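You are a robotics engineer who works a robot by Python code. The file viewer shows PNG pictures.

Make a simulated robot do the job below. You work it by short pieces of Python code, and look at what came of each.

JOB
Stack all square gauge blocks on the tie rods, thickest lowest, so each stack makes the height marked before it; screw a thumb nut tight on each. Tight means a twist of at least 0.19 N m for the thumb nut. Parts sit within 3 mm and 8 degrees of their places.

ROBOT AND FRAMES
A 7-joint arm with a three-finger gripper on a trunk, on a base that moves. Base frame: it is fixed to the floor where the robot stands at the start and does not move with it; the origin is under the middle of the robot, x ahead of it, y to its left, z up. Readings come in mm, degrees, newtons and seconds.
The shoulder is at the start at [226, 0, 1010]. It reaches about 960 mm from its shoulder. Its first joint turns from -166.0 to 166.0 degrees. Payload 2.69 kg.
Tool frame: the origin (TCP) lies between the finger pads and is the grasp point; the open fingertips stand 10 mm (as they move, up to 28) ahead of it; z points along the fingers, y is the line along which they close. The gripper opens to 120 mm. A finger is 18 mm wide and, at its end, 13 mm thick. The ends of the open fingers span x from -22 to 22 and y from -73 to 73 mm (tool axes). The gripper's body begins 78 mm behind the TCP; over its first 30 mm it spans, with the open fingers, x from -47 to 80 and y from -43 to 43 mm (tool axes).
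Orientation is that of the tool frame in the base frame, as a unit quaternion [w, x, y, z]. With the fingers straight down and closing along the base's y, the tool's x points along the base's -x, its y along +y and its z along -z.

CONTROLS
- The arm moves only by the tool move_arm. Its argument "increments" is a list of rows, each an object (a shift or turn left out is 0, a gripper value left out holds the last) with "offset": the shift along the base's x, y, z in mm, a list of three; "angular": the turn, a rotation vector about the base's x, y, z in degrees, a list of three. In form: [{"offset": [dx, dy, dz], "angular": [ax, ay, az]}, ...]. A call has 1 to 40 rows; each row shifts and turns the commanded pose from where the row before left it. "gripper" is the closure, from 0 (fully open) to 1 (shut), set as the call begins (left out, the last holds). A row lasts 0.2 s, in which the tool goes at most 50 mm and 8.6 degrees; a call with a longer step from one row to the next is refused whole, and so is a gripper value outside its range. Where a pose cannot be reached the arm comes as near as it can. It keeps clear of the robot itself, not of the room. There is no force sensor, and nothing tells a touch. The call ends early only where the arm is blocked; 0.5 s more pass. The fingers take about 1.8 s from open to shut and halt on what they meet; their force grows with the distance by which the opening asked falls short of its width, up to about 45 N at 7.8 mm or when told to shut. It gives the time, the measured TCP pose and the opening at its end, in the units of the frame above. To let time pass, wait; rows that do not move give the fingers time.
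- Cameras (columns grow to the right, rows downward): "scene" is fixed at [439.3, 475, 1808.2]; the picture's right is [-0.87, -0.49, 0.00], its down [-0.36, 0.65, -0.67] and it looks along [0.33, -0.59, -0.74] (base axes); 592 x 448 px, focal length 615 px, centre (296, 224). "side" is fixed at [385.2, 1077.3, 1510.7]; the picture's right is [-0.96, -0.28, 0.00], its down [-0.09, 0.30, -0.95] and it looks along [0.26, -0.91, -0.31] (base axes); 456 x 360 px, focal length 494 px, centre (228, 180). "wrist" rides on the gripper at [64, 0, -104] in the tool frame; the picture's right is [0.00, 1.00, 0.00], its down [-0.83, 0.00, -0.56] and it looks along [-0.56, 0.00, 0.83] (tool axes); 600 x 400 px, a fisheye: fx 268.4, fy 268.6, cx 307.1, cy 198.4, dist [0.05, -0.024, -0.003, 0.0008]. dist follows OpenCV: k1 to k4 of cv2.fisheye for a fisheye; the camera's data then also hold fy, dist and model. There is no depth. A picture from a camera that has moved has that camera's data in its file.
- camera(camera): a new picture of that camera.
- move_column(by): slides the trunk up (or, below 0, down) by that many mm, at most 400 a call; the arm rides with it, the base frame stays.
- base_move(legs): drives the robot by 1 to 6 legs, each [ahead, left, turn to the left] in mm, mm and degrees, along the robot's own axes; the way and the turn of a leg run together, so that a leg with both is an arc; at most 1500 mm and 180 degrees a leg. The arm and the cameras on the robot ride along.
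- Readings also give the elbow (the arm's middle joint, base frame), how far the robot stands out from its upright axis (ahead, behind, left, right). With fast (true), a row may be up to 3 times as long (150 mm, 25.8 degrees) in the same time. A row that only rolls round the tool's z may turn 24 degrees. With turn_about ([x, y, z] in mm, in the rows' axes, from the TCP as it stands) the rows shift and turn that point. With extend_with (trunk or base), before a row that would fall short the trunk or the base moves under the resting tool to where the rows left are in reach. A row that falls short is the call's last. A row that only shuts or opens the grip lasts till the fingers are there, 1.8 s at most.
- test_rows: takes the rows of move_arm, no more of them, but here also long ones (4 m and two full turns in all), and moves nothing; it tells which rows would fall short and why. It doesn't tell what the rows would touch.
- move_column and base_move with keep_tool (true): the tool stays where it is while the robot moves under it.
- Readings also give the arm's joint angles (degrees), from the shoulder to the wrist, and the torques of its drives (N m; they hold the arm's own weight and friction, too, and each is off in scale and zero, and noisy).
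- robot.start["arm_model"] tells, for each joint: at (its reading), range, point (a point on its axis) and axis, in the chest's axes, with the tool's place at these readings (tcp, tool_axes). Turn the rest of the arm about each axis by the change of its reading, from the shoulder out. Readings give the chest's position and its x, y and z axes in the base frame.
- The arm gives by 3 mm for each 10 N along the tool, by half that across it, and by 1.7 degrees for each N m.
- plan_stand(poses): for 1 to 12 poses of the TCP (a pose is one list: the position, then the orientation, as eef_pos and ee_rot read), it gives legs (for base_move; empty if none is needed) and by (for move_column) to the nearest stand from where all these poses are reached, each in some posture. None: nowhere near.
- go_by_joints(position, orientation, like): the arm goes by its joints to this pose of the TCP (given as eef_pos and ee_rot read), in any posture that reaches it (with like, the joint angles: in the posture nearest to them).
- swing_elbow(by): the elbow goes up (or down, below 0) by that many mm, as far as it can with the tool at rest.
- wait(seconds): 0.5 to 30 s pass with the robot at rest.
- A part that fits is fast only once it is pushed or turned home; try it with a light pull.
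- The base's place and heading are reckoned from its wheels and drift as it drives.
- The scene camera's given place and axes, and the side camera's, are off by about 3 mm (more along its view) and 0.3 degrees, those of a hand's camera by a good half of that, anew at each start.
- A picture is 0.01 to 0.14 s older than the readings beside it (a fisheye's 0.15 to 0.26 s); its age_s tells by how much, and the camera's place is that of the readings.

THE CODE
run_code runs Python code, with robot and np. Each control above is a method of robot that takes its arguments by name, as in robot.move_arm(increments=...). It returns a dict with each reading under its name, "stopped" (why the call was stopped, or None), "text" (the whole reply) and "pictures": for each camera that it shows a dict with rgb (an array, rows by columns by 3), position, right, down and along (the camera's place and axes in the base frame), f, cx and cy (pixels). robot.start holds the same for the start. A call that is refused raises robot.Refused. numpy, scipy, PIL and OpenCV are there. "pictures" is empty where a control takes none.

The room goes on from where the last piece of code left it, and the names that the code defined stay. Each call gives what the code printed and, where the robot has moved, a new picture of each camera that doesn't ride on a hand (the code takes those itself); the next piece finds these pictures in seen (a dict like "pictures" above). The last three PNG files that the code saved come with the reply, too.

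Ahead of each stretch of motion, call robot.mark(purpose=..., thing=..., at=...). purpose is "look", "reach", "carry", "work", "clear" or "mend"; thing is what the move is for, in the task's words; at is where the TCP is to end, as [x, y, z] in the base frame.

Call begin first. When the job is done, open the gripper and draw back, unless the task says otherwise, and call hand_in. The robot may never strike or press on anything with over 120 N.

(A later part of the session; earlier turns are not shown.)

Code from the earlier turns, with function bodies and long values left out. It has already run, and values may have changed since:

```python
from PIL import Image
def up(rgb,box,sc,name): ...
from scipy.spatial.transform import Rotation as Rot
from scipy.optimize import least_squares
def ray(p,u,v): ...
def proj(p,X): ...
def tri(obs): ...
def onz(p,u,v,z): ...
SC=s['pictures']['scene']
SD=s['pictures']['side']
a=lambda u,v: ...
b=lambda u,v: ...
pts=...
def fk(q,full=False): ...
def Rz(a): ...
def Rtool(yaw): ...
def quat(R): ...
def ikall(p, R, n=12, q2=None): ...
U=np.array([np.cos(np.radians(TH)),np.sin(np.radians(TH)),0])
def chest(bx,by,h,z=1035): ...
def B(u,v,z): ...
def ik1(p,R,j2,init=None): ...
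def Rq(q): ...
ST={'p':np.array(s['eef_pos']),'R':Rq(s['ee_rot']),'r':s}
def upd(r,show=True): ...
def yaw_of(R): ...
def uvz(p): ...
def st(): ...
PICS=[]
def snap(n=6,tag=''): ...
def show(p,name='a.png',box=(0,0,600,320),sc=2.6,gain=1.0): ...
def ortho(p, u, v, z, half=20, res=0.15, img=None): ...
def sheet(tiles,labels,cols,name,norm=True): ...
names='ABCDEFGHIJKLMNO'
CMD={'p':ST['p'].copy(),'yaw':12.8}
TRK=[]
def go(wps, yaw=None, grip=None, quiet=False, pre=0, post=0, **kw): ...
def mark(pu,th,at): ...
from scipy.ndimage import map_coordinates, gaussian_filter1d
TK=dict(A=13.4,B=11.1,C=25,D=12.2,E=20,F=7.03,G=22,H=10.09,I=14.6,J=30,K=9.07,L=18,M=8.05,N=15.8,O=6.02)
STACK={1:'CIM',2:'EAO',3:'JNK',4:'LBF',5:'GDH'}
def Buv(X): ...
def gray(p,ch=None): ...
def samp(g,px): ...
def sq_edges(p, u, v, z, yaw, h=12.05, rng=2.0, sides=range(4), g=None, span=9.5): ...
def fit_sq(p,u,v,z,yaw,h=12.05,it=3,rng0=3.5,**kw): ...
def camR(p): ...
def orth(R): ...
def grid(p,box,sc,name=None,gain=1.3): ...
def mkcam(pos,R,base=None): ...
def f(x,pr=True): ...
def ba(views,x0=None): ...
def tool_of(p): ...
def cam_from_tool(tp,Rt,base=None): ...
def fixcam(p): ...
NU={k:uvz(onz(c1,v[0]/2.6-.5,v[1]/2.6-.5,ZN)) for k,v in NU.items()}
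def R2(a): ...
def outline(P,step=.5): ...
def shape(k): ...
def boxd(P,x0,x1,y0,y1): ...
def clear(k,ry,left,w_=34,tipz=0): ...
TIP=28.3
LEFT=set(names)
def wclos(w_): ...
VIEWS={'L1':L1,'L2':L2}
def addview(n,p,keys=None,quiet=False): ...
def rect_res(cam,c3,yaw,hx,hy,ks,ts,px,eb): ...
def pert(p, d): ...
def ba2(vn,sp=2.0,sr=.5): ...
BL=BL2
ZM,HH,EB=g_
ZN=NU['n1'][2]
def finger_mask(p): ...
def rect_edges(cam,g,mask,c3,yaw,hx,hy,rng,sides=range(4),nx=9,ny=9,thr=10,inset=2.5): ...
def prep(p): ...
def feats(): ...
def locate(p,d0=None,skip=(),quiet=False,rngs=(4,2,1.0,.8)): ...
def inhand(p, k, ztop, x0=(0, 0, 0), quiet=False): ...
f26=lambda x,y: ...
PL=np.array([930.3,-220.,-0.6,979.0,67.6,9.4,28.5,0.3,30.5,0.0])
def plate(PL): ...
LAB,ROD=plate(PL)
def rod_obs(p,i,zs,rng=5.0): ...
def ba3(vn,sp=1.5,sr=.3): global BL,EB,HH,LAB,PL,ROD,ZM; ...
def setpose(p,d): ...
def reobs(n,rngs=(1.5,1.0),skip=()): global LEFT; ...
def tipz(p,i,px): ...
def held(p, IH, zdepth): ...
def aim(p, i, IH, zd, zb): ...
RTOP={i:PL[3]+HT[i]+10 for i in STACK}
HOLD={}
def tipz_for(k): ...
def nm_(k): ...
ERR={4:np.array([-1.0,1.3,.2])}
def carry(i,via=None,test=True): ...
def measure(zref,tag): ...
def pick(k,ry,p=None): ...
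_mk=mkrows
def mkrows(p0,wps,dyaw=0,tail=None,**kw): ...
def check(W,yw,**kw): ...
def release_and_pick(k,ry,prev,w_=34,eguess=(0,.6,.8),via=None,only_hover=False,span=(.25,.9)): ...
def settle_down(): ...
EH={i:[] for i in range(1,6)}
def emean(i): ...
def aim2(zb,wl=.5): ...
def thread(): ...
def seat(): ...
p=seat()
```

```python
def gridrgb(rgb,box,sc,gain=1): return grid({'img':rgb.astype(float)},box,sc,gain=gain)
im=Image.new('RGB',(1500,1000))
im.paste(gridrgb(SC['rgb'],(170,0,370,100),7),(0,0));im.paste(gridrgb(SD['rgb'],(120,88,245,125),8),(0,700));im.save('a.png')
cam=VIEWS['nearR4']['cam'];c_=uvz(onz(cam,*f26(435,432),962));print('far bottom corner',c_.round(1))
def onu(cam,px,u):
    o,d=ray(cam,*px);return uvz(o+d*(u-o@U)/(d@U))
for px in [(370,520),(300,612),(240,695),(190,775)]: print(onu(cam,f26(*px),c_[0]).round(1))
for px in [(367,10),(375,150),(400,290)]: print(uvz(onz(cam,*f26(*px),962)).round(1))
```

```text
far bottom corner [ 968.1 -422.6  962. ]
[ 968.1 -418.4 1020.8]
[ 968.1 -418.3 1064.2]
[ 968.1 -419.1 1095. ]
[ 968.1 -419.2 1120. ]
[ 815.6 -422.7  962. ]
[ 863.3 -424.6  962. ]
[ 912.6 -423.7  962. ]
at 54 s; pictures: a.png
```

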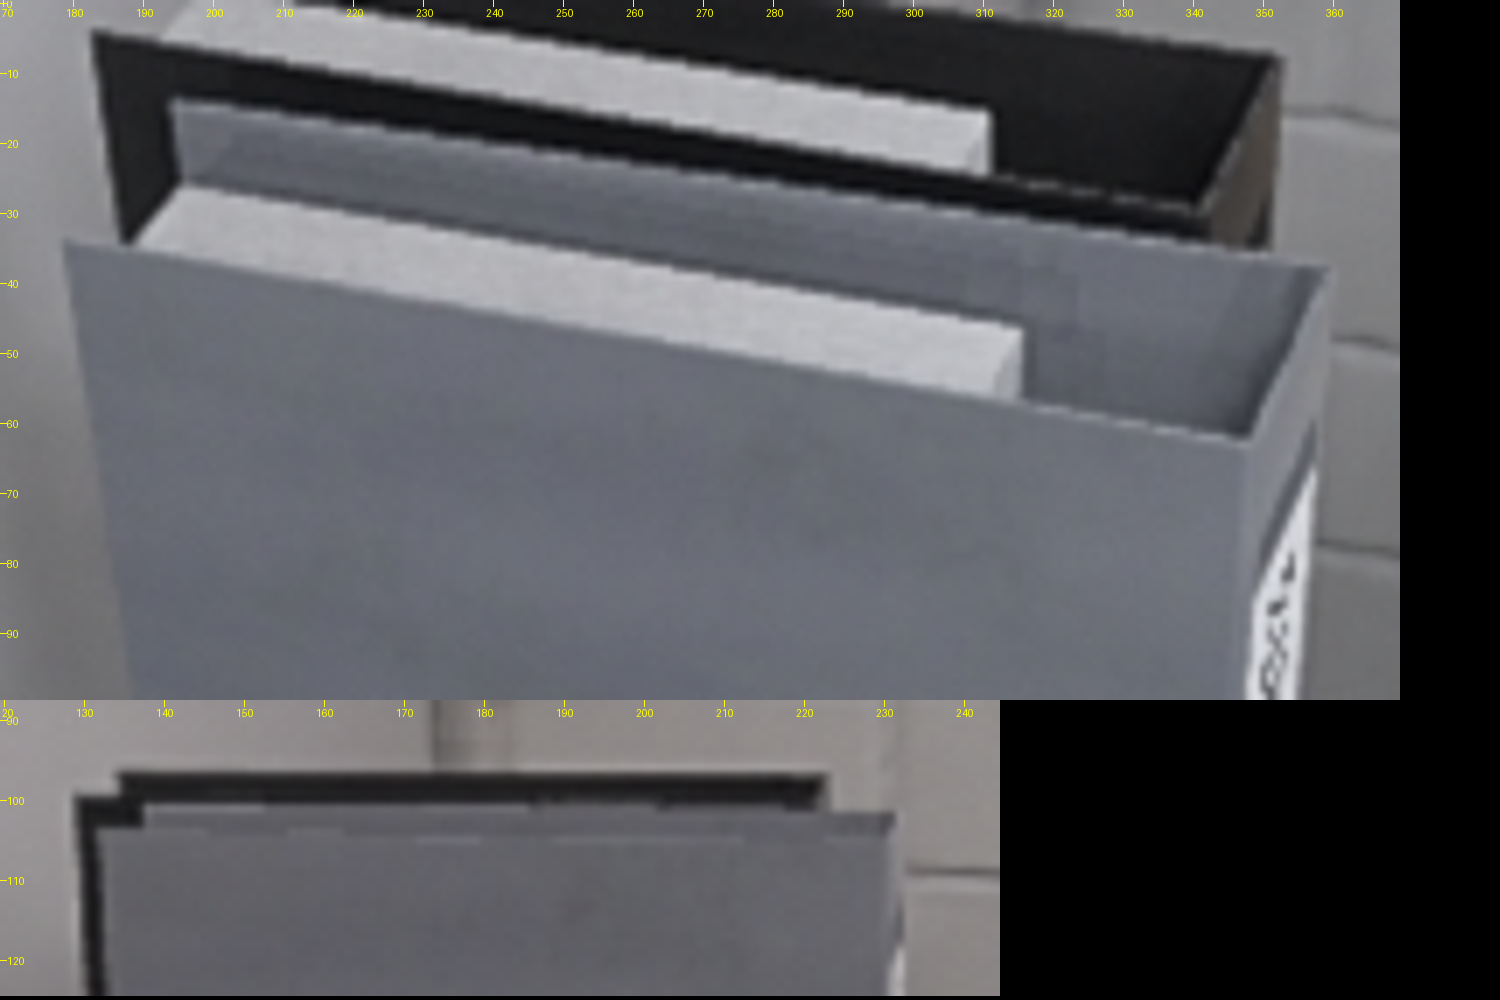

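```python
MP={k:B(*BL[k][:2],ZM+TK[k]) for k in names};MP.update({k:B(*NU[k]) for k in NU})
MP.update({'rod%db'%i:B(*ROD[i],PL[3]) for i in ROD});MP.update({'rod%dt'%i:B(*ROD[i],RTOP[i]) for i in ROD})
def calfix(cam,fn,j):
    X=np.array([MP[k] for k in MP]);px=np.array([fn(*pts[k][j])[1:] for k in MP])
    def mk(x): 
        c=dict(cam);R=Rot.from_rotvec(np.radians(x[3:])).as_matrix()@orth(camR(cam));c.update(position=cam['position']+x[:3],right=R[:,0],down=R[:,1],along=R[:,2]);return c
    r=least_squares(lambda x:np.r_[((proj(mk(x),X)-px)/.5).ravel(),x[:3]/6,x[3:]/.4],np.zeros(6),loss='soft_l1');print(r.x.round(2),np.median(np.abs(r.fun))*.5);return mk(r.x)
a=lambda u,v:(SC,80+u/4.5-.5,160+v/4.5-.5)
b=lambda u,v:(SD,80+u/6-.5,180+v/6-.5)
SCc=calfix(SC,a,0);SDc=calfix(SD,b,1)
for p1,p2 in [((178.3,33.7),(131.3,103.3)),((347.5,62),(230.5,105.3)),(a(545,76)[1:],b(347,160)[1:]),(a(1165,212)[1:],b(900,180)[1:])]:
    X,e=tri([(SCc,*p1),(SDc,*p2)]);print(uvz(X).round(1),e)
for px in [(178.3,33.7),(347.5,62)]: print([uvz(onz(SCc,*px,z)).round(1) for z in (1278,1282)])
print(uvz(onz(SCc,*a(545,76)[1:],962)),uvz(onz(SCc,*a(1165,212)[1:],962)))
```

```text
[-5.21 -1.35 -4.04 -0.02 -0.23  0.11] 0.22875188989259243
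[ 1.47 -7.26 -2.34 -0.    0.37 -0.11] 0.18196910329966443
[ 973.6 -426.6 1275.9] [array([-1.2, -0.7]), array([0.7, 0.4])]
[ 690.2 -425.1 1276.5] [array([-0.2, -0.1]), array([0.1, 0. ])]
[ 972.2 -423.2  962.4] [array([-0.5, -0.2]), array([0.3, 0.1])]
[ 689.7 -424.   960.9] [array([-0.6, -0.2]), array([0.4, 0.1])]
[array([ 969.1, -422.2, 1278. ]), array([ 965.7, -416.1, 1282. ])]
[array([ 689.5, -422.8, 1278. ]), array([ 688.2, -416.7, 1282. ])]
[ 971.17115638 -423.25607078  962.        ] [ 688.17383064 -422.6924254   962.        ]
at 54 s; pictures: none, as the robot has not moved
```

```python
p=release_and_pick('G',BL['G'][2],nm_('E'))
p=carry(5);grid(p,(170,20,450,220),3,'a.png',1.2)
```

```text
t 56.9 uvz [ 824.  -154.2 1025.7] yaw 26.3 tilt [0. 0.] w 33.5 q [-55, 114, 68, 115, 59, 98, 100] elb [648.0, 154.0, 1189.0] ch 1034.1 
   read-cmd [0.9 0.4 1.1]
  loc IHGFKM12345 res 0.08 true-read [ 0.49 -1.49  0.    0.21  0.24  0.06] | true-cmd [0.1  0.17 1.64] dyaw -0.01 tilt [-0.3   0.07]
  block-map [ 0.09  0.02 -0.62] 36
t 58.0 uvz [ 822.1 -153.4 1003.5] yaw 26.3 tilt [0. 0.] w 33.5 q [-56, 112, 70, 118, 61, 96, 99] elb [654.0, 160.0, 1181.0] ch 1034.1 
   read-cmd [-1.   0.8  2.8]
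t 59.1 uvz [ 822.1 -153.5 1003.5] yaw 26.3 tilt [ 0.   -0.11] w 24.2 q [-56, 112, 70, 118, 61, 96, 99] elb [652.0, 163.0, 1181.0] ch 1034.1 
   read-cmd [-1.   0.7  2.8]
  loc IHFKM2345 res 0.09 true-read [ 0.69 -0.89  0.16  0.14  0.22  0.  ] | true-cmd [-1.01  0.87  1.97] dyaw -0.07 tilt [-0.33 -0.03]
  inhand G du,dv,yaw [ 1.16 -0.02  0.07] ztop 12.6 side res [-0.04, 0.02, -0.02, 0.0] 36
  tips above mat 6.3
t 61.8 uvz [ 964.  -355.3 1072.9] yaw 11.7 tilt [0. 0.] w 17.8 q [-9, 115, 82, 66, 70, 107, 120] elb [768.0, -69.0, 1194.0] ch 1035.1 
   read-cmd [1.6 0.8 1.2]
  loc IHF2345 res 0.09 true-read [-0.92 -0.93 -1.48  0.2   0.13 -0.05] | true-cmd [0.29 0.51 1.03] dyaw -0.02 tilt [-0.14  0.18]
numpy/_core/fromnumeric.py:3860: RuntimeWarning: Mean of empty slice.
  return _methods._mean(a, axis=axis, dtype=dtype,
numpy/_core/_methods.py:144: RuntimeWarning: invalid value encountered in scalar divide
  ret = ret.dtype.type(ret / rcount)
  inhand G du,dv,yaw [-1.51 -1.64 -9.38] ztop 12.6 side res [nan, 0.02, -0.0, nan] 4
  hov hole-rod [-1.48 -2.53  4.52]
at 62 s; pictures: scene, side, a.png
```

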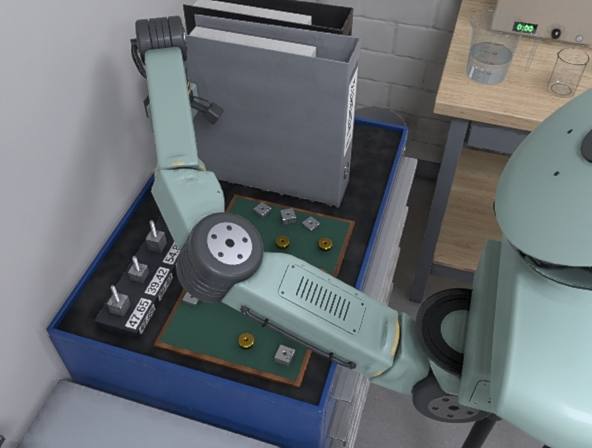

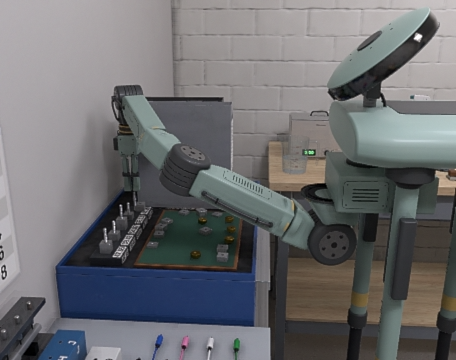

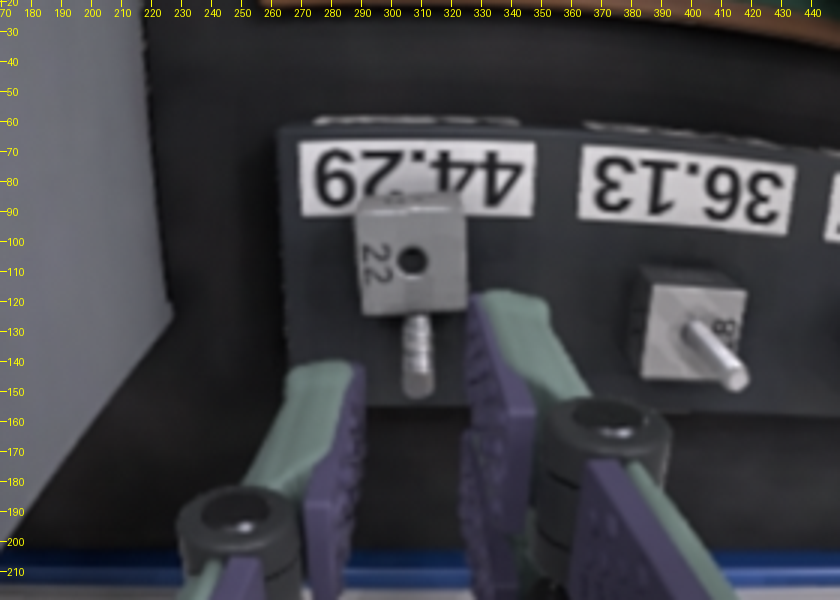

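```python
pG=locate(snap(16,'dropG'));print(TRK[-1][4]['text'])
for z in (PL[3]+22,PL[3]+25,PL[3]+30):
    c_=uvz(onz(pG['cam'],306.5,106,z));x=np.array([c_[0],c_[1],0.]);m0=np.zeros((400,600),bool)
    for rng in (2,1,.8):
        ob=rect_edges(pG['cam'],pG['g'],m0,(x[0],x[1],z),x[2],HH,HH,rng,thr=6)
        r=least_squares(lambda y:rect_res(pG['cam'],(y[0],y[1],z),y[2],HH,HH,*ob,EB)/.3,x,loss='soft_l1');x=r.x
    print(round(z,1),c_.round(1),x.round(2),[round(float(np.median(r.fun[ob[0]==j])*.3),2) for j in range(4) if (ob[0]==j).any()],len(ob[0]))
grid(pG,(250,55,370,165),8,'a.png',1.3);show(pG,'b.png',sc=2)
```

```text
loc IHF2345 res 0.09 true-read [-0.93 -0.94 -1.48  0.2   0.13 -0.05] | true-cmd [0.28 0.51 1.03] dyaw -0.02 tilt [-0.13  0.18]
t: 61.8
eef_pos: [1016.8, -147.1, 1072.9]
ee_rot: [0.0, -0.102, 0.995, 0.0]
grip_width: 17.8
joint angles: [-9.0, 114.9, 81.7, 65.8, 69.8, 106.9, 119.6]
joint torques: [-2.03, 19.06, -8.49, -3.1, 0.22, -0.22, -0.18]
elbow: [765.3, 92.3, 1194.1]
joints allow a turn about the tool's z of: [50.0, -290.0]
trunk travel left (down, up): [-612.0, 1.0]
robot x, y, heading: [235.3, -52.7, 13.0]
stands out: [792.0, 306.0, 306.0, 317.0]
chest position: [355.3, -24.0, 1035.1]
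chest axes: [[0.975, 0.2221, 0.0], [-0.2221, 0.975, 0.0], [-0.0001, 0.0, 1.0]]
1001.3 [ 945.7 -356.1 1001.3] [ 946.   -355.8     3.07] [0.14, 0.06, 0.07, 0.01] 36
1004.3 [ 944.9 -356.1 1004.3] [ 945.25 -355.81    3.14] [-0.15, -0.22, -0.22, -0.3] 36
1009.3 [ 943.6 -356.1 1009.3] [ 944.08 -355.83    2.4 ] [-0.78, -0.75, -0.56, -0.78] 36
at 62 s; pictures: a.png, b.png
```

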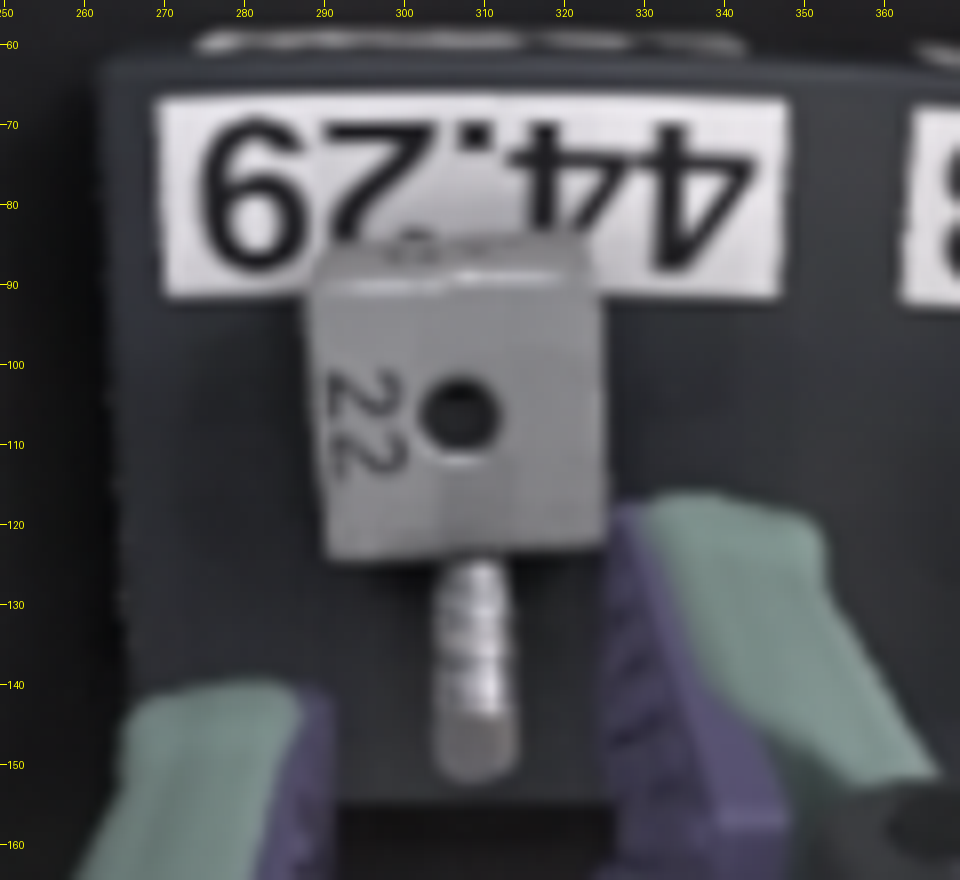

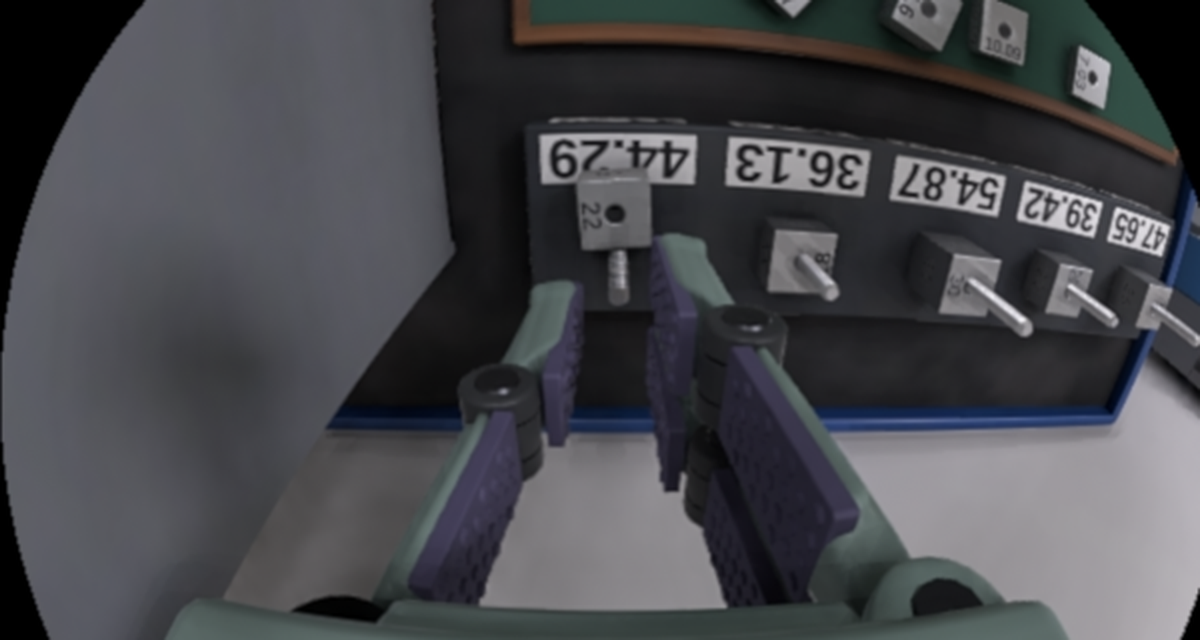

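```python
ZB={k:ZM for k in names};ZB['G']=PL[3];BL['G']=np.array([946.0,-355.8,3.1]);LEFT.add('G')
def feats():
    F={k:((BL[k][0],BL[k][1],ZB[k]+TK[k]),BL[k][2],HH,HH,EB) for k in LEFT}
    F.update(LAB);return F
def pick(k,ry,p=None,wl=.6,em=(0,.3,.9)):
    zg=ZB[k]+tipz_for(k)+TIP
    p=p or locate(snap(6,'pre'+k));assert k in p['OB']
    c3=(*BL[k][:2],ZB[k]+TK[k]);ob=p['OB'][k]
    r=least_squares(lambda y:rect_res(p['cam'],(y[0],y[1],c3[2]),y[2],HH,HH,*ob,EB)/.3,BL[k],loss='soft_l1');print('  block-map',(r.x-BL[k]).round(2),len(ob[0]))
    assert np.abs(r.x-BL[k]).max()<1.5 and np.abs(p['err']).max()<7
    tgt=np.array([*BL[k][:2],zg])-(wl*p['err']+(1-wl)*np.array(em));c0=uvz(CMD['p'])
    go([(tgt[0],tgt[1],c0[2]-4),tgt],yaw=12+ry-p['dyaw'],rad=3,minrows=3,vmax=10,quiet=True)
    go([tgt],grip=wclos(15))
    LEFT.discard(k);p=locate(snap(8,'grip'+k));zt=p['T'][2]-(ZB[k]+TK[k]);ih=inhand(p,k,zt)
    HOLD.update(k=k,zt=zt,ih=ih,p=p);print('  tips above mat %.1f'%(p['T'][2]-TIP-ZB[k]))
    assert 22<ST['r']['grip_width']<25.5
    return p
mark('mend','gauge block 22',(946,-355.8,PL[3]+6+TIP))
e=np.array([0,.6,1.0]);h=np.array([946,-355.8,PL[3]+22+8+TIP])-e
go([h+[0,0,16],h],yaw=15.1,grip=wclos(34),vmax=14,post=2)
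p=pick('G',3.1);grid(p,(170,60,450,260),3,'a.png',1.2)
```

```text
t 63.3 uvz [ 945.7 -355.5 1037.4] yaw 15.2 tilt [0.01 0.11] w 33.6 q [-12, 113, 82, 75, 70, 103, 111] elb [775.0, -55.0, 1177.0] ch 1035.0 
   read-cmd [-0.3  0.9  0.8]
  loc IHGFK2345 res 0.09 true-read [-0.19  0.93 -1.19  0.05 -0.06 -0.25] | true-cmd [-0.49  1.35 -0.69] dyaw -0.04 tilt [0.02 0.19]
  block-map [-0.04 -0.04  0.66] 32
t 65.5 uvz [ 946.3 -356.7 1012.8] yaw 15.2 tilt [0.01 0.11] w 24.2 q [-13, 111, 83, 78, 71, 101, 110] elb [776.0, -47.0, 1171.0] ch 1035.0 
   read-cmd [ 0.  -0.  -0.8]
  loc IHK2345 res 0.10 true-read [-0.46  1.28 -0.41  0.23  0.06 -0.07] | true-cmd [-1.27  0.8  -0.88] dyaw 0.11 tilt [-0.1   0.21]
  inhand G du,dv,yaw [0.74 0.04 0.01] ztop 11.5 side res [0.29, -0.2, 0.18, -0.29] 34
  tips above mat 5.2
at 66 s; pictures: scene, side, a.png
```

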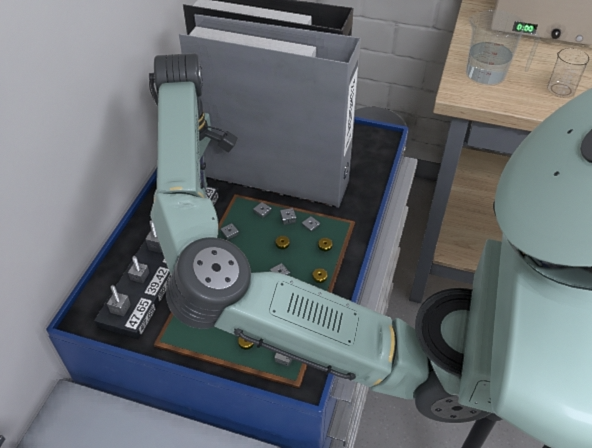

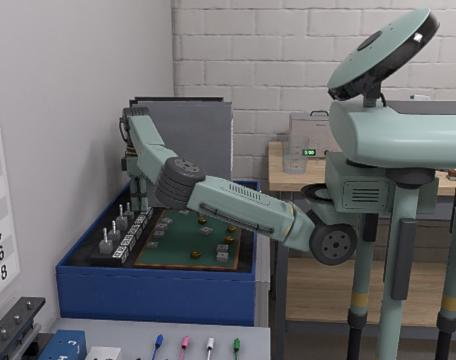

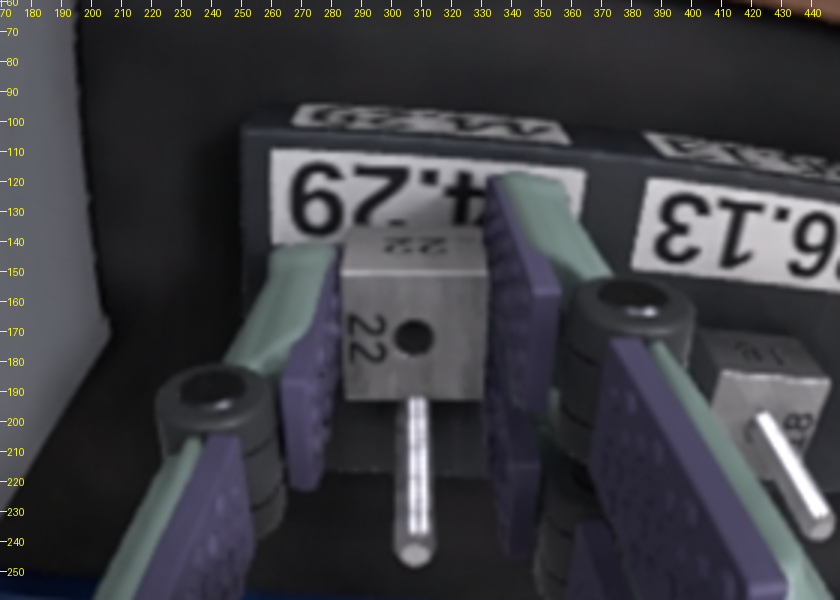

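```python
def mkrows(p0,wps,dyaw=0,vmax=36,wmax=7.5,rad=15,yaw_span=(0,1),minrows=1,vs=None,acc=9.,tail=None):
    P=[np.array(p0,float)]+[np.array(x,float) for x in wps];vs=list(vs or [vmax]*len(wps))
    if sum(np.linalg.norm(P[i+1]-P[i]) for i in range(len(wps)))<2.5: return _mk(p0,wps,dyaw,vmax=vmax,wmax=wmax,minrows=minrows)
    pts=[P[0]];vl=[vs[0]]
    for i in range(1,len(P)-1):
        a_,b_,c_=P[i-1],P[i],P[i+1];l1=np.linalg.norm(b_-a_);l2=np.linalg.norm(c_-b_)
        if l1<1e-6 or l2<1e-6: continue
        r_=min(rad,l1/2,l2/2);s1=b_+(a_-b_)*r_/l1;s2=b_+(c_-b_)*r_/l2
        turn=np.linalg.norm((c_-b_)/l2-(b_-a_)/l1);vc=max(3.,np.sqrt(2*r_*acc*1.3/max(turn,1e-3)))
        for j,t in enumerate(np.linspace(0,1,9)): pts.append((1-t)**2*s1+2*t*(1-t)*b_+t*t*s2);vl.append(vs[i-1] if j==0 else min(vc,vs[i-1] if j<5 else vs[i]))
    pts.append(P[-1]);vl.append(vs[-1]);pts=np.array(pts);L=np.r_[0,np.cumsum(np.linalg.norm(np.diff(pts,axis=0),axis=1))]
    S=np.linspace(0,L[-1],600);ds=S[1];v=np.array(vl)[np.clip(np.searchsorted(L,S),0,len(vl)-1)].astype(float)
    if abs(dyaw)>1e-6:
        m=(S>=yaw_span[0]*L[-1])&(S<=yaw_span[1]*L[-1]);v[m]=np.minimum(v[m],wmax*(yaw_span[1]-yaw_span[0])*L[-1]/abs(dyaw))
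    v[0]=min(v[0],2);v[-1]=min(v[-1],1)
    for i in range(1,600): v[i]=min(v[i],np.sqrt(v[i-1]**2+2*acc*ds))
    for i in range(598,-1,-1): v[i]=min(v[i],np.sqrt(v[i+1]**2+2*acc*ds))
    T=np.r_[0,np.cumsum(ds/((v[1:]+v[:-1])/2))];n=max(minrows,int(np.ceil(T[-1]-.05)));f=np.interp(np.linspace(0,T[-1],n+1),T,S)
    X=np.stack([np.interp(f,L,pts[:,i]) for i in range(3)],1);g=np.clip((f/L[-1]-yaw_span[0])/(yaw_span[1]-yaw_span[0]),0,1)
    return [{'offset':[float(x) for x in X[i+1]-X[i]],'angular':[0,0,float((g[i+1]-g[i])*dyaw)]} for i in range(n)]
def carry(i,via=None,lift=None,span=(.2,.75)):
    k,zt,ih=HOLD['k'],HOLD['zt'],HOLD['ih'];zd=zt+TK[k];c0=uvz(CMD['p'])
    seat=PL[3]+sum(TK[c] for c in STACK[i][:STACK[i].index(k)]);HOLD.update(i=i,seat=seat,zd=zd)
    h=np.array([ROD[i][0]-ih[0],ROD[i][1]-ih[1]-.15,RTOP[i]+4.5+zd])-ERR[i]
    mark('mend' if lift else 'carry',nm_(k),(h[0],h[1],seat+zd))
    top=max([ZM+TK[c] for c in LEFT]+[ZN]);zl=top+20+zd
    if lift: W=lift+[(lift[-1][0],h[1],h[2]+11),h+[0,0,11],h];vs=[8]*len(lift)+[20,10,6]
    else:
        W=[(c0[0],c0[1],zl)]+(via or [])+[(h[0]-48,h[1],h[2]+13),h+[0,0,13],h];vs=[24]+[34]*(len(W)-3)+[16,7]
    yw=12+PL[2]-ih[2]-.1;kw=dict(rad=16,yaw_span=span,vs=vs);check(W,yw,**kw)
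    go(W,yaw=yw,post=2,**kw)
    assert ST['r']['grip_width']>22,'block lost'
    return measure(RTOP[i],'hov')
c0=uvz(CMD['p'])
p=carry(5,lift=[c0+[-5,0,5]]);grid(p,(170,20,450,220),3,'a.png',1.2)
```

```text
t 67.8 uvz [ 963.2 -354.8 1071.8] yaw 11.9 tilt [-0.13 -0.1 ] w 24.2 q [-9, 115, 81, 66, 70, 107, 119] elb [768.0, -75.0, 1191.0] ch 1035.0 
   read-cmd [0.4 1.4 0.8]
  loc IHF2345 res 0.08 true-read [ 0.03  0.05 -1.02  0.17 -0.11 -0.12] | true-cmd [-0.12  1.61  0.58] dyaw 0.21 tilt [-0.04  0.1 ]
  inhand G du,dv,yaw [0.79 0.05 0.1 ] ztop 11.5 side res [0.29, -0.3, 0.17, -0.29] 36
  hov hole-rod [0.9  0.12 4.58]
at 68 s; pictures: scene, side, a.png
```

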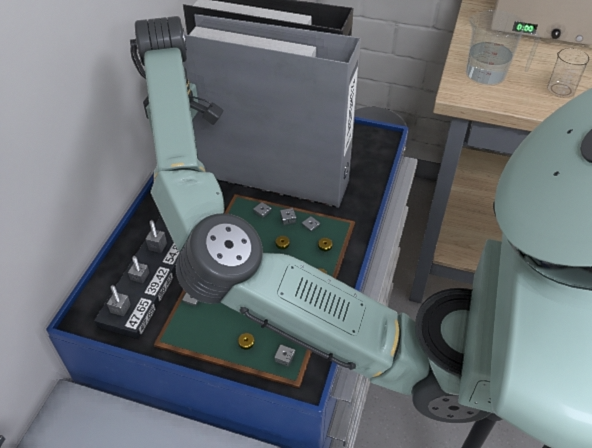

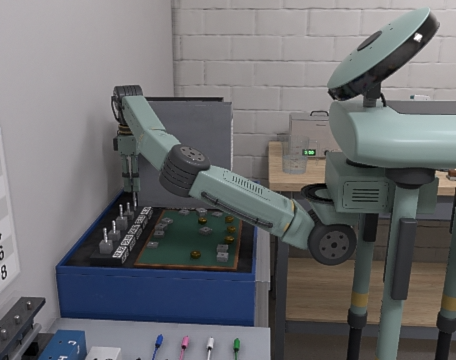

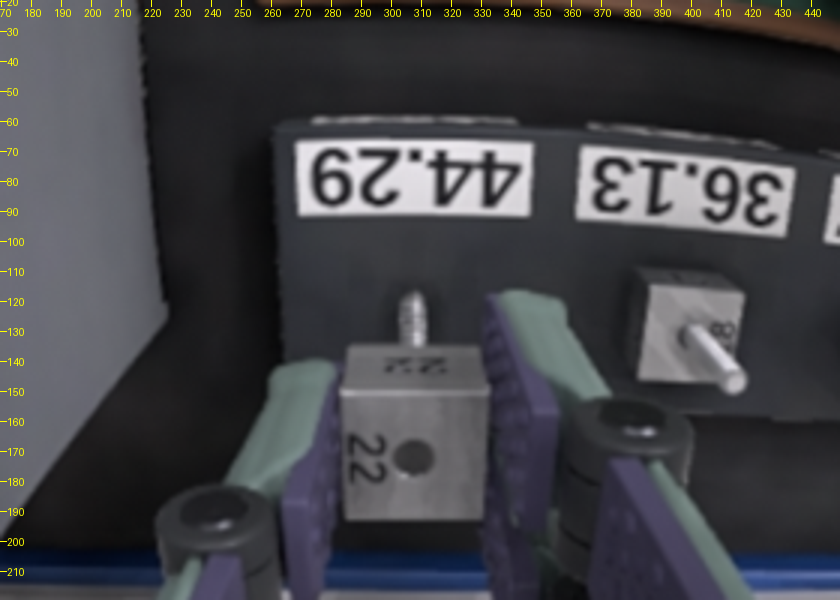

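```python
EH[5].append((.29,.51,1.03));mark('carry',nm_('G'),(*ROD[5],PL[3]+HOLD['zd']))
thread();p=seat();grid(p,(170,60,450,260),3,'a.png',1.2)
```

```text
loc IHF2345 res 0.08 true-read [ 0.17  0.65 -1.08  0.18  0.02 -0.09] | true-cmd [-0.3   1.69  0.17] dyaw 0.28 tilt [-0.17  0.05]
  inhand G du,dv,yaw [0.78 0.05 0.1 ] ztop 11.5 side res [0.29, -0.32, 0.18, -0.36] 36
  in hole-rod [-0.19  0.48 -5.88]
t 70.4 uvz [ 961.9 -355.4 1013.1] yaw 11.9 tilt [-0.13 -0.1 ] w 24.2 q [-12, 111, 84, 73, 71, 101, 116] elb [775.0, -57.0, 1165.0] ch 1034.8 
   read-cmd [-0.2  0.4  1.1]
  loc I2345 res 0.09 true-read [-0.55  0.63 -0.98  0.11 -0.13 -0.  ] | true-cmd [-0.61  1.6   1.18] dyaw 0.25 tilt [-0.04  0.05]
  inhand G du,dv,yaw [ 0.77  0.07 -0.02] ztop 11.5 side res [0.28, -0.28, 0.19, -0.41] 35
  down hole-rod [-0.25  0.53  0.39]
at 70 s; pictures: scene, side, a.png
```

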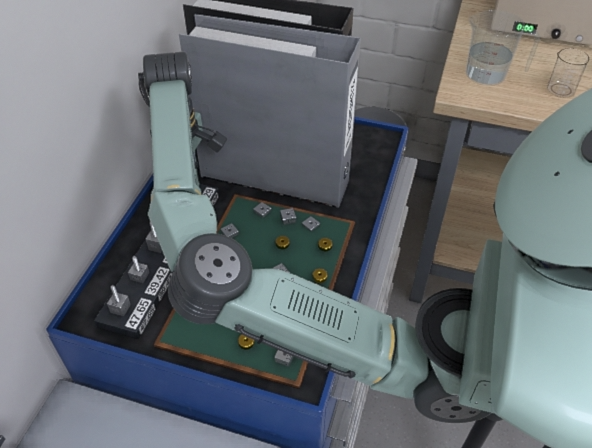

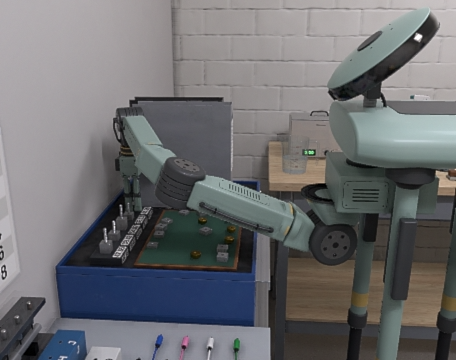

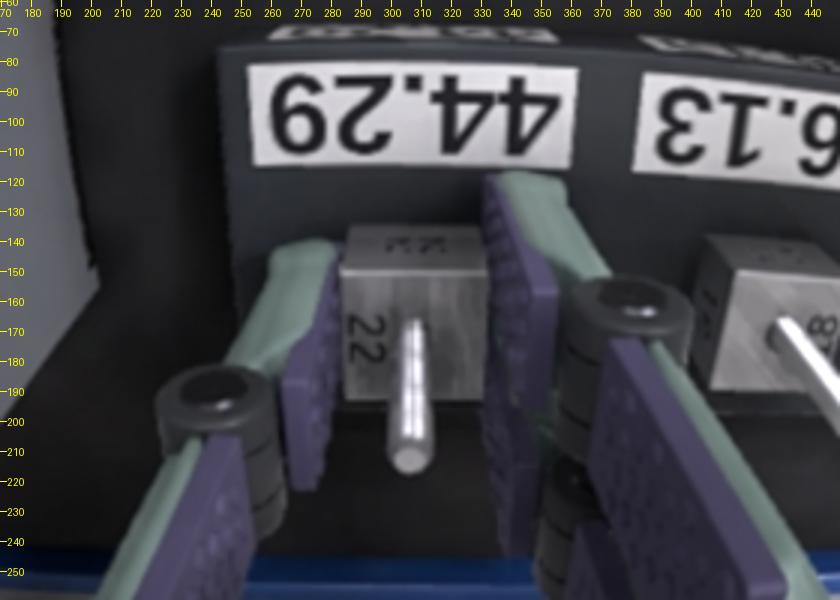

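```python
def leave_to(h,ry,prev,thing,final,w_=34,via=None,zapp=None,yaw_end=16):
    c0=uvz(CMD['p']);zc=max(c0[2]+24,1044)
    W=[c0+[0,0,22],(c0[0]-48,c0[1],zc)]+(via or [])+[(h[0],h[1],zapp or max(1034,h[2]+16)),h]
    Lp=np.linalg.norm(np.diff(np.array([c0]+W,float),axis=0),axis=1).sum()-20
    kw=dict(rad=20,yaw_span=(58/Lp,1-yaw_end/Lp),vs=[20,30]+[34]*(len(W)-3)+[10])
    check(W,12+ry,**kw)
    mark('clear',prev,(c0[0]-48,c0[1],zc));go([c0],grip=wclos(w_),quiet=True)
    mark('reach',thing,final)
    go(W,yaw=12+ry,post=2,**kw)
def release_and_pick(k,ry,prev,w_=34,eguess=(0,.2,.8),only_hover=False,**kw):
    zg=ZM+tipz_for(k)+TIP;h=np.array([*BL[k][:2],ZM+max(TK[k]+7,15)+TIP])-eguess
    leave_to(h,ry,prev,nm_(k),(*BL[k][:2],zg),w_,**kw)
    if only_hover: return locate(snap(6,'pre'+k))
    return pick(k,ry)
print([(k,clear(k,ry,LEFT|set(NU))) for k,ry in (('D',BL['D'][2]),('H',BL['H'][2]+90),('N',BL['N'][2]-90))])
p=release_and_pick('D',BL['D'][2],nm_('G'))
p=carry(5);grid(p,(170,20,450,220),3,'a.png',1.2)
```

```text
[('D', ((np.float64(30.3), 'n3'), 139)), ('H', ((np.float64(12.6), 'I'), 138)), ('N', ((np.float64(2.0), 'M'), 12))]
t 74.5 uvz [ 742.1 -232.8 1015.9] yaw -26.1 tilt [-0.01  0.26] w 33.7 q [-42, 105, 60, 125, 60, 104, 127] elb [716.0, 111.0, 1149.0] ch 1034.7 
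   read-cmd [-0.9 -0.9  1.1]
  loc OHNDFK12 res 0.11 true-read [ 1.04 -0.11 -1.05 -0.22 -0.05  0.03] | true-cmd [-0.12  0.1   0.83] dyaw -0.01 tilt [0.16 0.19]
  block-map [ 0.09 -0.05  0.16] 36
t 76.4 uvz [ 743.6 -231.3  997.1] yaw -26.2 tilt [ 0.16 -0.2 ] w 23.9 q [-44, 108, 63, 127, 60, 99, 130] elb [706.0, 123.0, 1157.0] ch 1033.7 
   read-cmd [ 0.5  0.6 -1.4]
  loc OHNF12 res 0.09 true-read [-0.73  0.71  0.14  0.07  0.23  0.06] | true-cmd [ 2.1   0.71 -0.11] dyaw 0.04 tilt [ 0.07 -0.06]
  inhand D du,dv,yaw [-1.04  0.01  0.07] ztop 18.1 side res [-0.13, -0.11, -0.11, 0.01] 36
  tips above mat 2.0
t 80.3 uvz [ 962.6 -355.5 1068.1] yaw 11.5 tilt [ 0.1  -0.13] w 23.9 q [-9, 115, 83, 66, 69, 106, 120] elb [767.0, -71.0, 1192.0] ch 1035.4 
   read-cmd [-1.3  0.5  0.3]
  loc IHF2345 res 0.08 true-read [-0.06  0.36 -1.27  0.22 -0.06 -0.04] | true-cmd [-0.99  1.84 -0.39] dyaw -0.03 tilt [0.06 0.13]
  inhand D du,dv,yaw [-1.03  0.04  0.03] ztop 18.1 side res [-0.14, -0.03, -0.1, 0.01] 36
  hov hole-rod [-0.67  0.49  3.54]
at 80 s; pictures: scene, side, a.png
```

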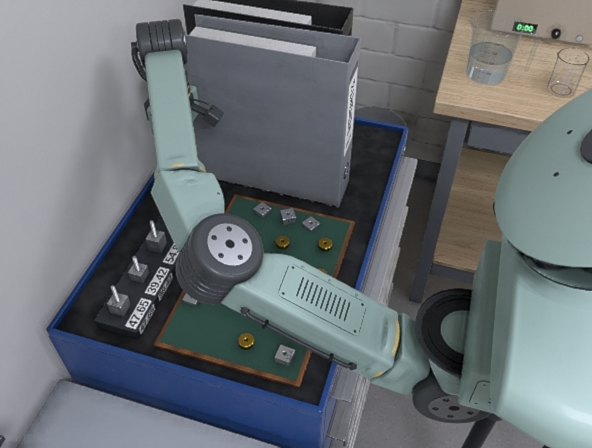

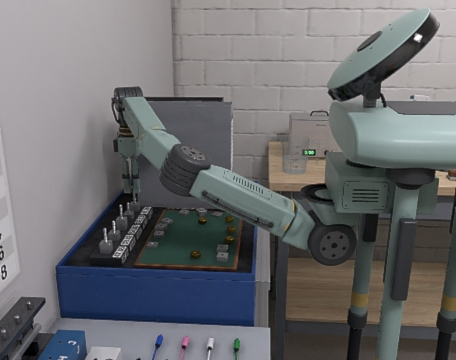

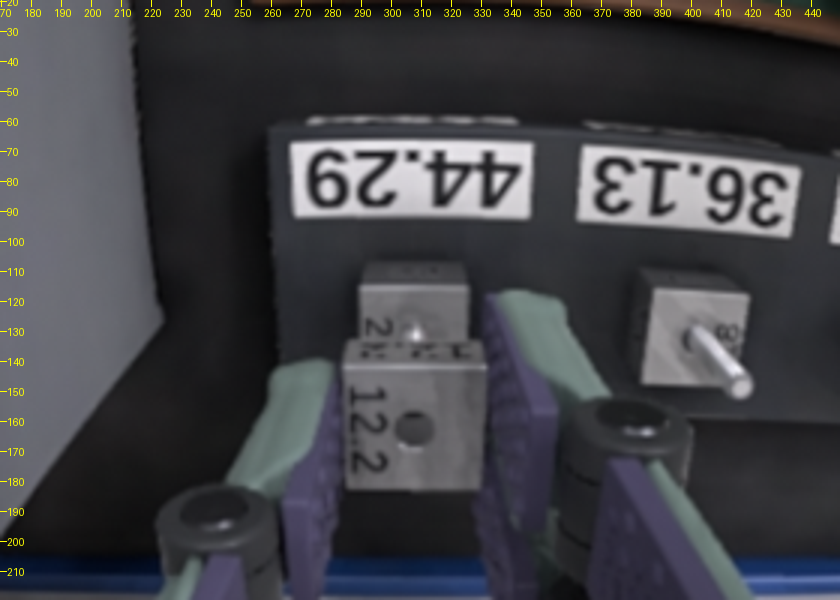

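```python
def thread():
    k,zd,i=HOLD['k'],HOLD['zd'],HOLD['i'];EH[i].append(HOLD['p']['err'].copy())
    if np.hypot(*HOLD['e'][:2])>1.5:
        go([aim2(RTOP[i]+2.2,.6)],post=4,quiet=True);measure(RTOP[i],'hov');EH[i].append(HOLD['p']['err'].copy())
    assert np.hypot(*HOLD['e'][:2])<1.6
    t_=aim2(RTOP[i]-5.4)
    go([t_+[0,0,6.9],t_],rad=2,post=2,vmax=4,quiet=True);measure(RTOP[i],'in')
    assert HOLD['e'][2]<-3.2 and HOLD['slip'][0]<.5,'not threaded'
    EH[i].append(HOLD['p']['err'].copy());ERR[i]=emean(i)
def seat():
    k,zd,i=HOLD['k'],HOLD['zd'],HOLD['i']
    t_=aim2(HOLD['seat']-.4,.3);c0=uvz(CMD['p'])
    go([(t_[0],t_[1],c0[2]-3),t_],rad=2,post=2,vmax=14,acc=6,quiet=True);p=measure(HOLD['seat'],'down')
    assert abs(HOLD['e'][2])<2
    settle_down()
    return p
thread();p=seat();i1=grid(p,(220,90,400,240),3,gain=1.2)
p=release_and_pick('H',BL['H'][2]+90,nm_('D'),only_hover=True);i2=grid(p,(170,40,450,250),3,gain=1.2)
def side(ims,name):
    im=Image.new('RGB',(sum(i.width for i in ims),max(i.height for i in ims)));x=0
    for i in ims: im.paste(i,(x,0));x+=i.width
    im.save(name)
side([i1,i2],'a.png')
```

```text
loc IHF2345 res 0.07 true-read [-0.74 -0.48 -0.35  0.09 -0.   -0.01] | true-cmd [-1.06  2.23  0.42] dyaw -0.12 tilt [-0.03 -0.02]
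  inhand D du,dv,yaw [-1.03  0.02 -0.  ] ztop 18.1 side res [-0.14, -0.01, -0.09, 0.01] 36
  in hole-rod [-0.4   0.5  -4.97]
  loc IH2345 res 0.08 true-read [-1.21  0.8  -1.56  0.12  0.02 -0.06] | true-cmd [-1.06  1.32 -0.13] dyaw -0.03 tilt [0.01 0.11]
  inhand D du,dv,yaw [-1.06  0.03  0.01] ztop 18.1 side res [-0.09, -0.01, -0.06, 0.08] 33
  down hole-rod [-0.38 -0.34 -0.92]
t 87.5 uvz [ 859.8 -200.7 1013.6] yaw 101.0 tilt [ 0.05 -0.25] w 34.4 q [-45, 113, 73, 108, 63, 97, 23] elb [693.0, 116.0, 1186.0] ch 1035.4 
   read-cmd [-1.1  1.3  1. ]
  loc BIHAF234 res 0.15 true-read [ 1.55 -1.51 -1.    0.03  0.19 -0.07] | true-cmd [-0.94  1.37  0.1 ] dyaw 0.08 tilt [-0.2  -0.21]
at 88 s; pictures: scene, side, a.png
```

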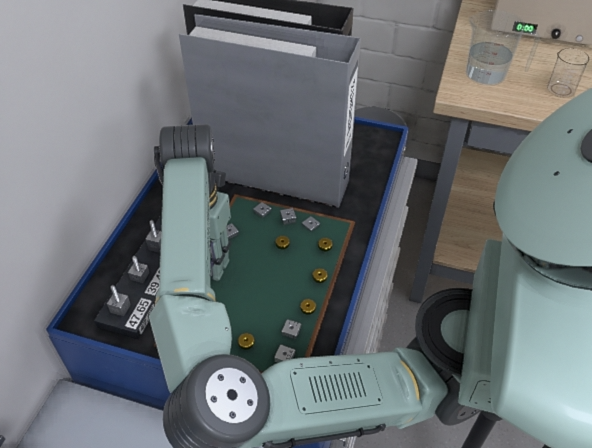

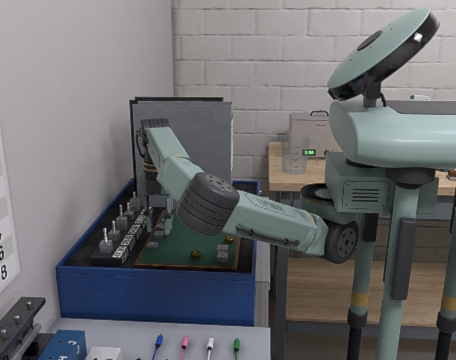

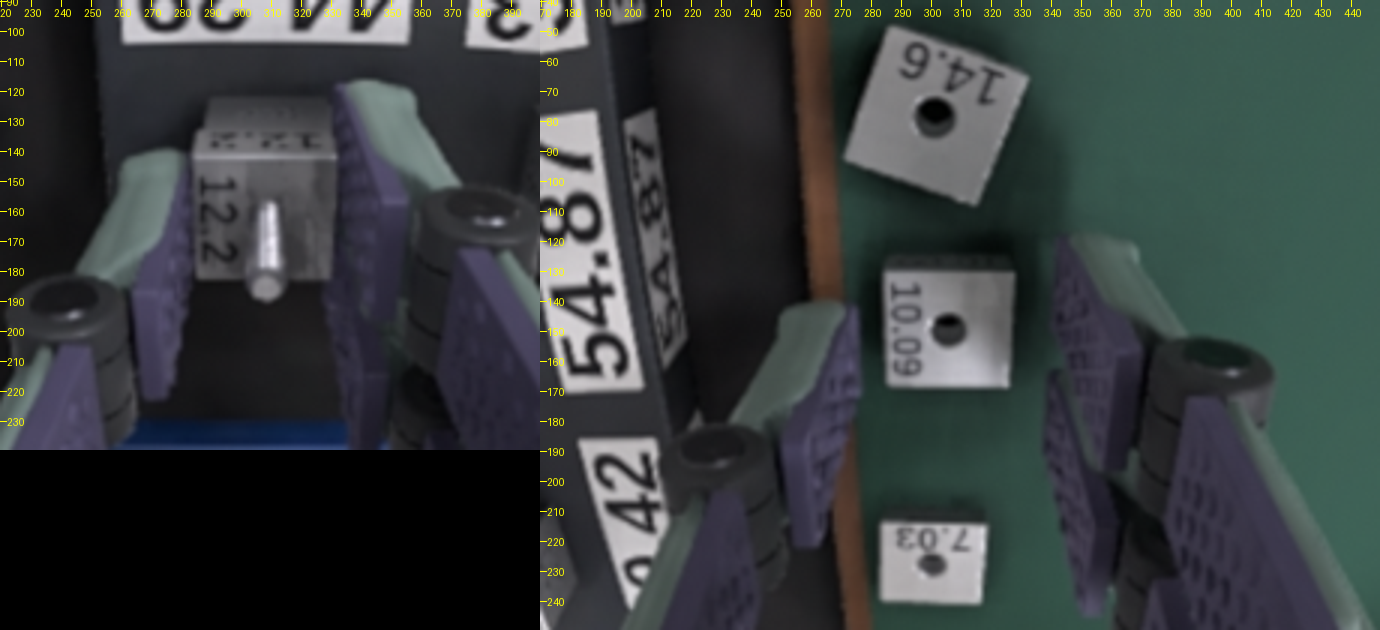

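```python
p=pick('H',BL['H'][2]+90,p)
p=carry(5,span=(.08,.66));grid(p,(170,20,450,220),3,'a.png',1.2)
```

```text
block-map [ 0.03  0.15 -0.1 ] 36
t 89.5 uvz [ 860.5 -203.  1001. ] yaw 101.0 tilt [ 0.14 -0.18] w 23.7 q [-45, 112, 74, 109, 64, 96, 23] elb [699.0, 115.0, 1178.0] ch 1035.4 
   read-cmd [-0.9 -0.3  2.1]
  loc BIAF234 res 0.11 true-read [ 2.38 -0.39 -0.35 -0.01  0.1  -0.11] | true-cmd [-0.65  0.24  0.7 ] dyaw 0.09 tilt [-0.14 -0.2 ]
  inhand H du,dv,yaw [ 0.91  0.15 -0.18] ztop 21.5 side res [-0.3, -0.2, -0.2, -0.11] 36
  tips above mat 3.3
t 94.2 uvz [ 961.8 -357.6 1069.5] yaw 11.9 tilt [ 0.23 -0.02] w 23.7 q [-9, 112, 78, 66, 74, 109, 118] elb [775.0, -76.0, 1176.0] ch 1035.2 
   read-cmd [-0.4 -1.1  0.3]
  loc IF2345 res 0.08 true-read [-2.14 -0.43 -1.19  0.17  0.03 -0.09] | true-cmd [-0.78  0.31 -0.22] dyaw 0.03 tilt [0.08 0.07]
  inhand H du,dv,yaw [ 0.42  0.07 -0.24] ztop 21.5 side res [0.42, -0.28, 0.34, -0.29] 36
  hov hole-rod [-0.7  -1.43  3.9 ]
at 94 s; pictures: scene, side, a.png
```

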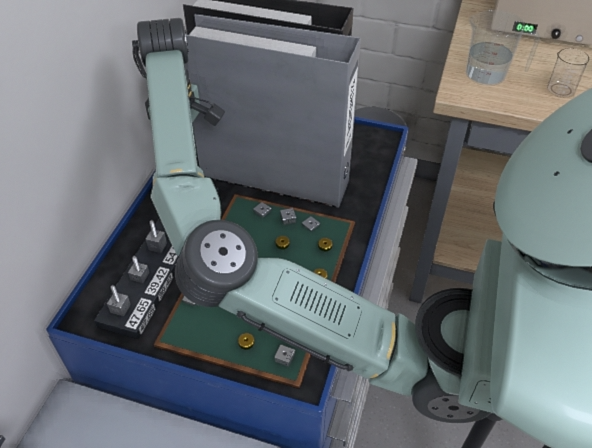

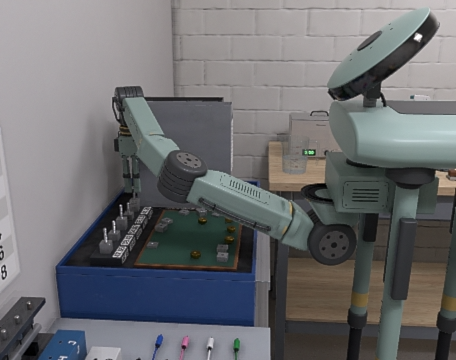

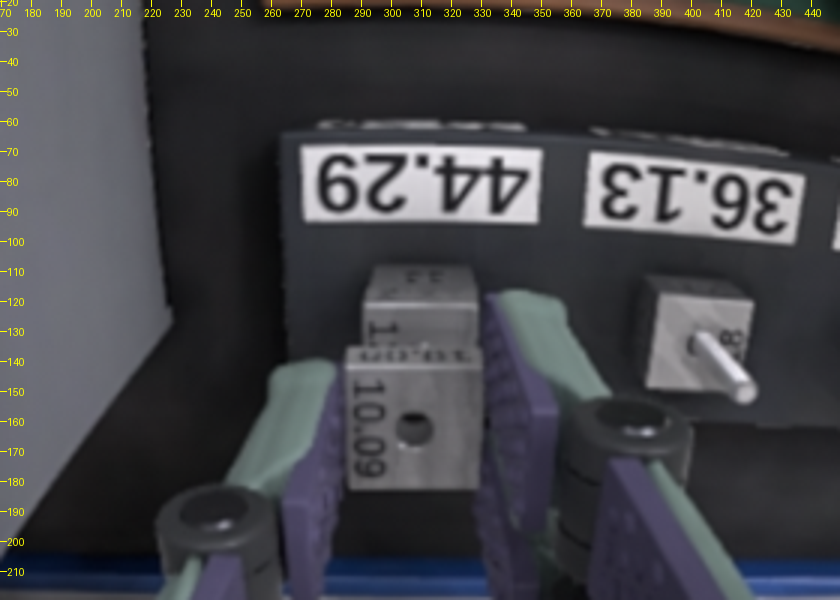

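```python
def prof(p,c0=296,c1=304,r0=125,r1=195): return gray(p)[r0:r1,c0:c1].mean(1)
pa=[q for q in PICS if q['tag']=='gripH'][0];pb=PICS[-1]
side([grid(pa,(275,125,340,195),9,gain=1.3),grid(pb,(275,125,340,195),9,gain=1.3)],'a.png')
def edges_row(p,cols,r0,r1,sign):
    rr=np.arange(r0,r1,.05);pr=np.mean([map_coordinates(p['g'],[rr,np.full_like(rr,c)],order=3,prefilter=False) for c in cols],0);return rr[np.argmax(sign*np.gradient(gaussian_filter1d(pr,4)))].round(2)
for q in (pa,pb): print('back',edges_row(q,range(314,326),178,188,-1),'hole',edges_row(q,(306,307,308),152,161,-1),edges_row(q,(306,307,308),164,172,1))
```

```text
back 182.55 hole 157.55 168.55
back 182.6 hole 157.4 168.35
at 94 s; pictures: a.png
```

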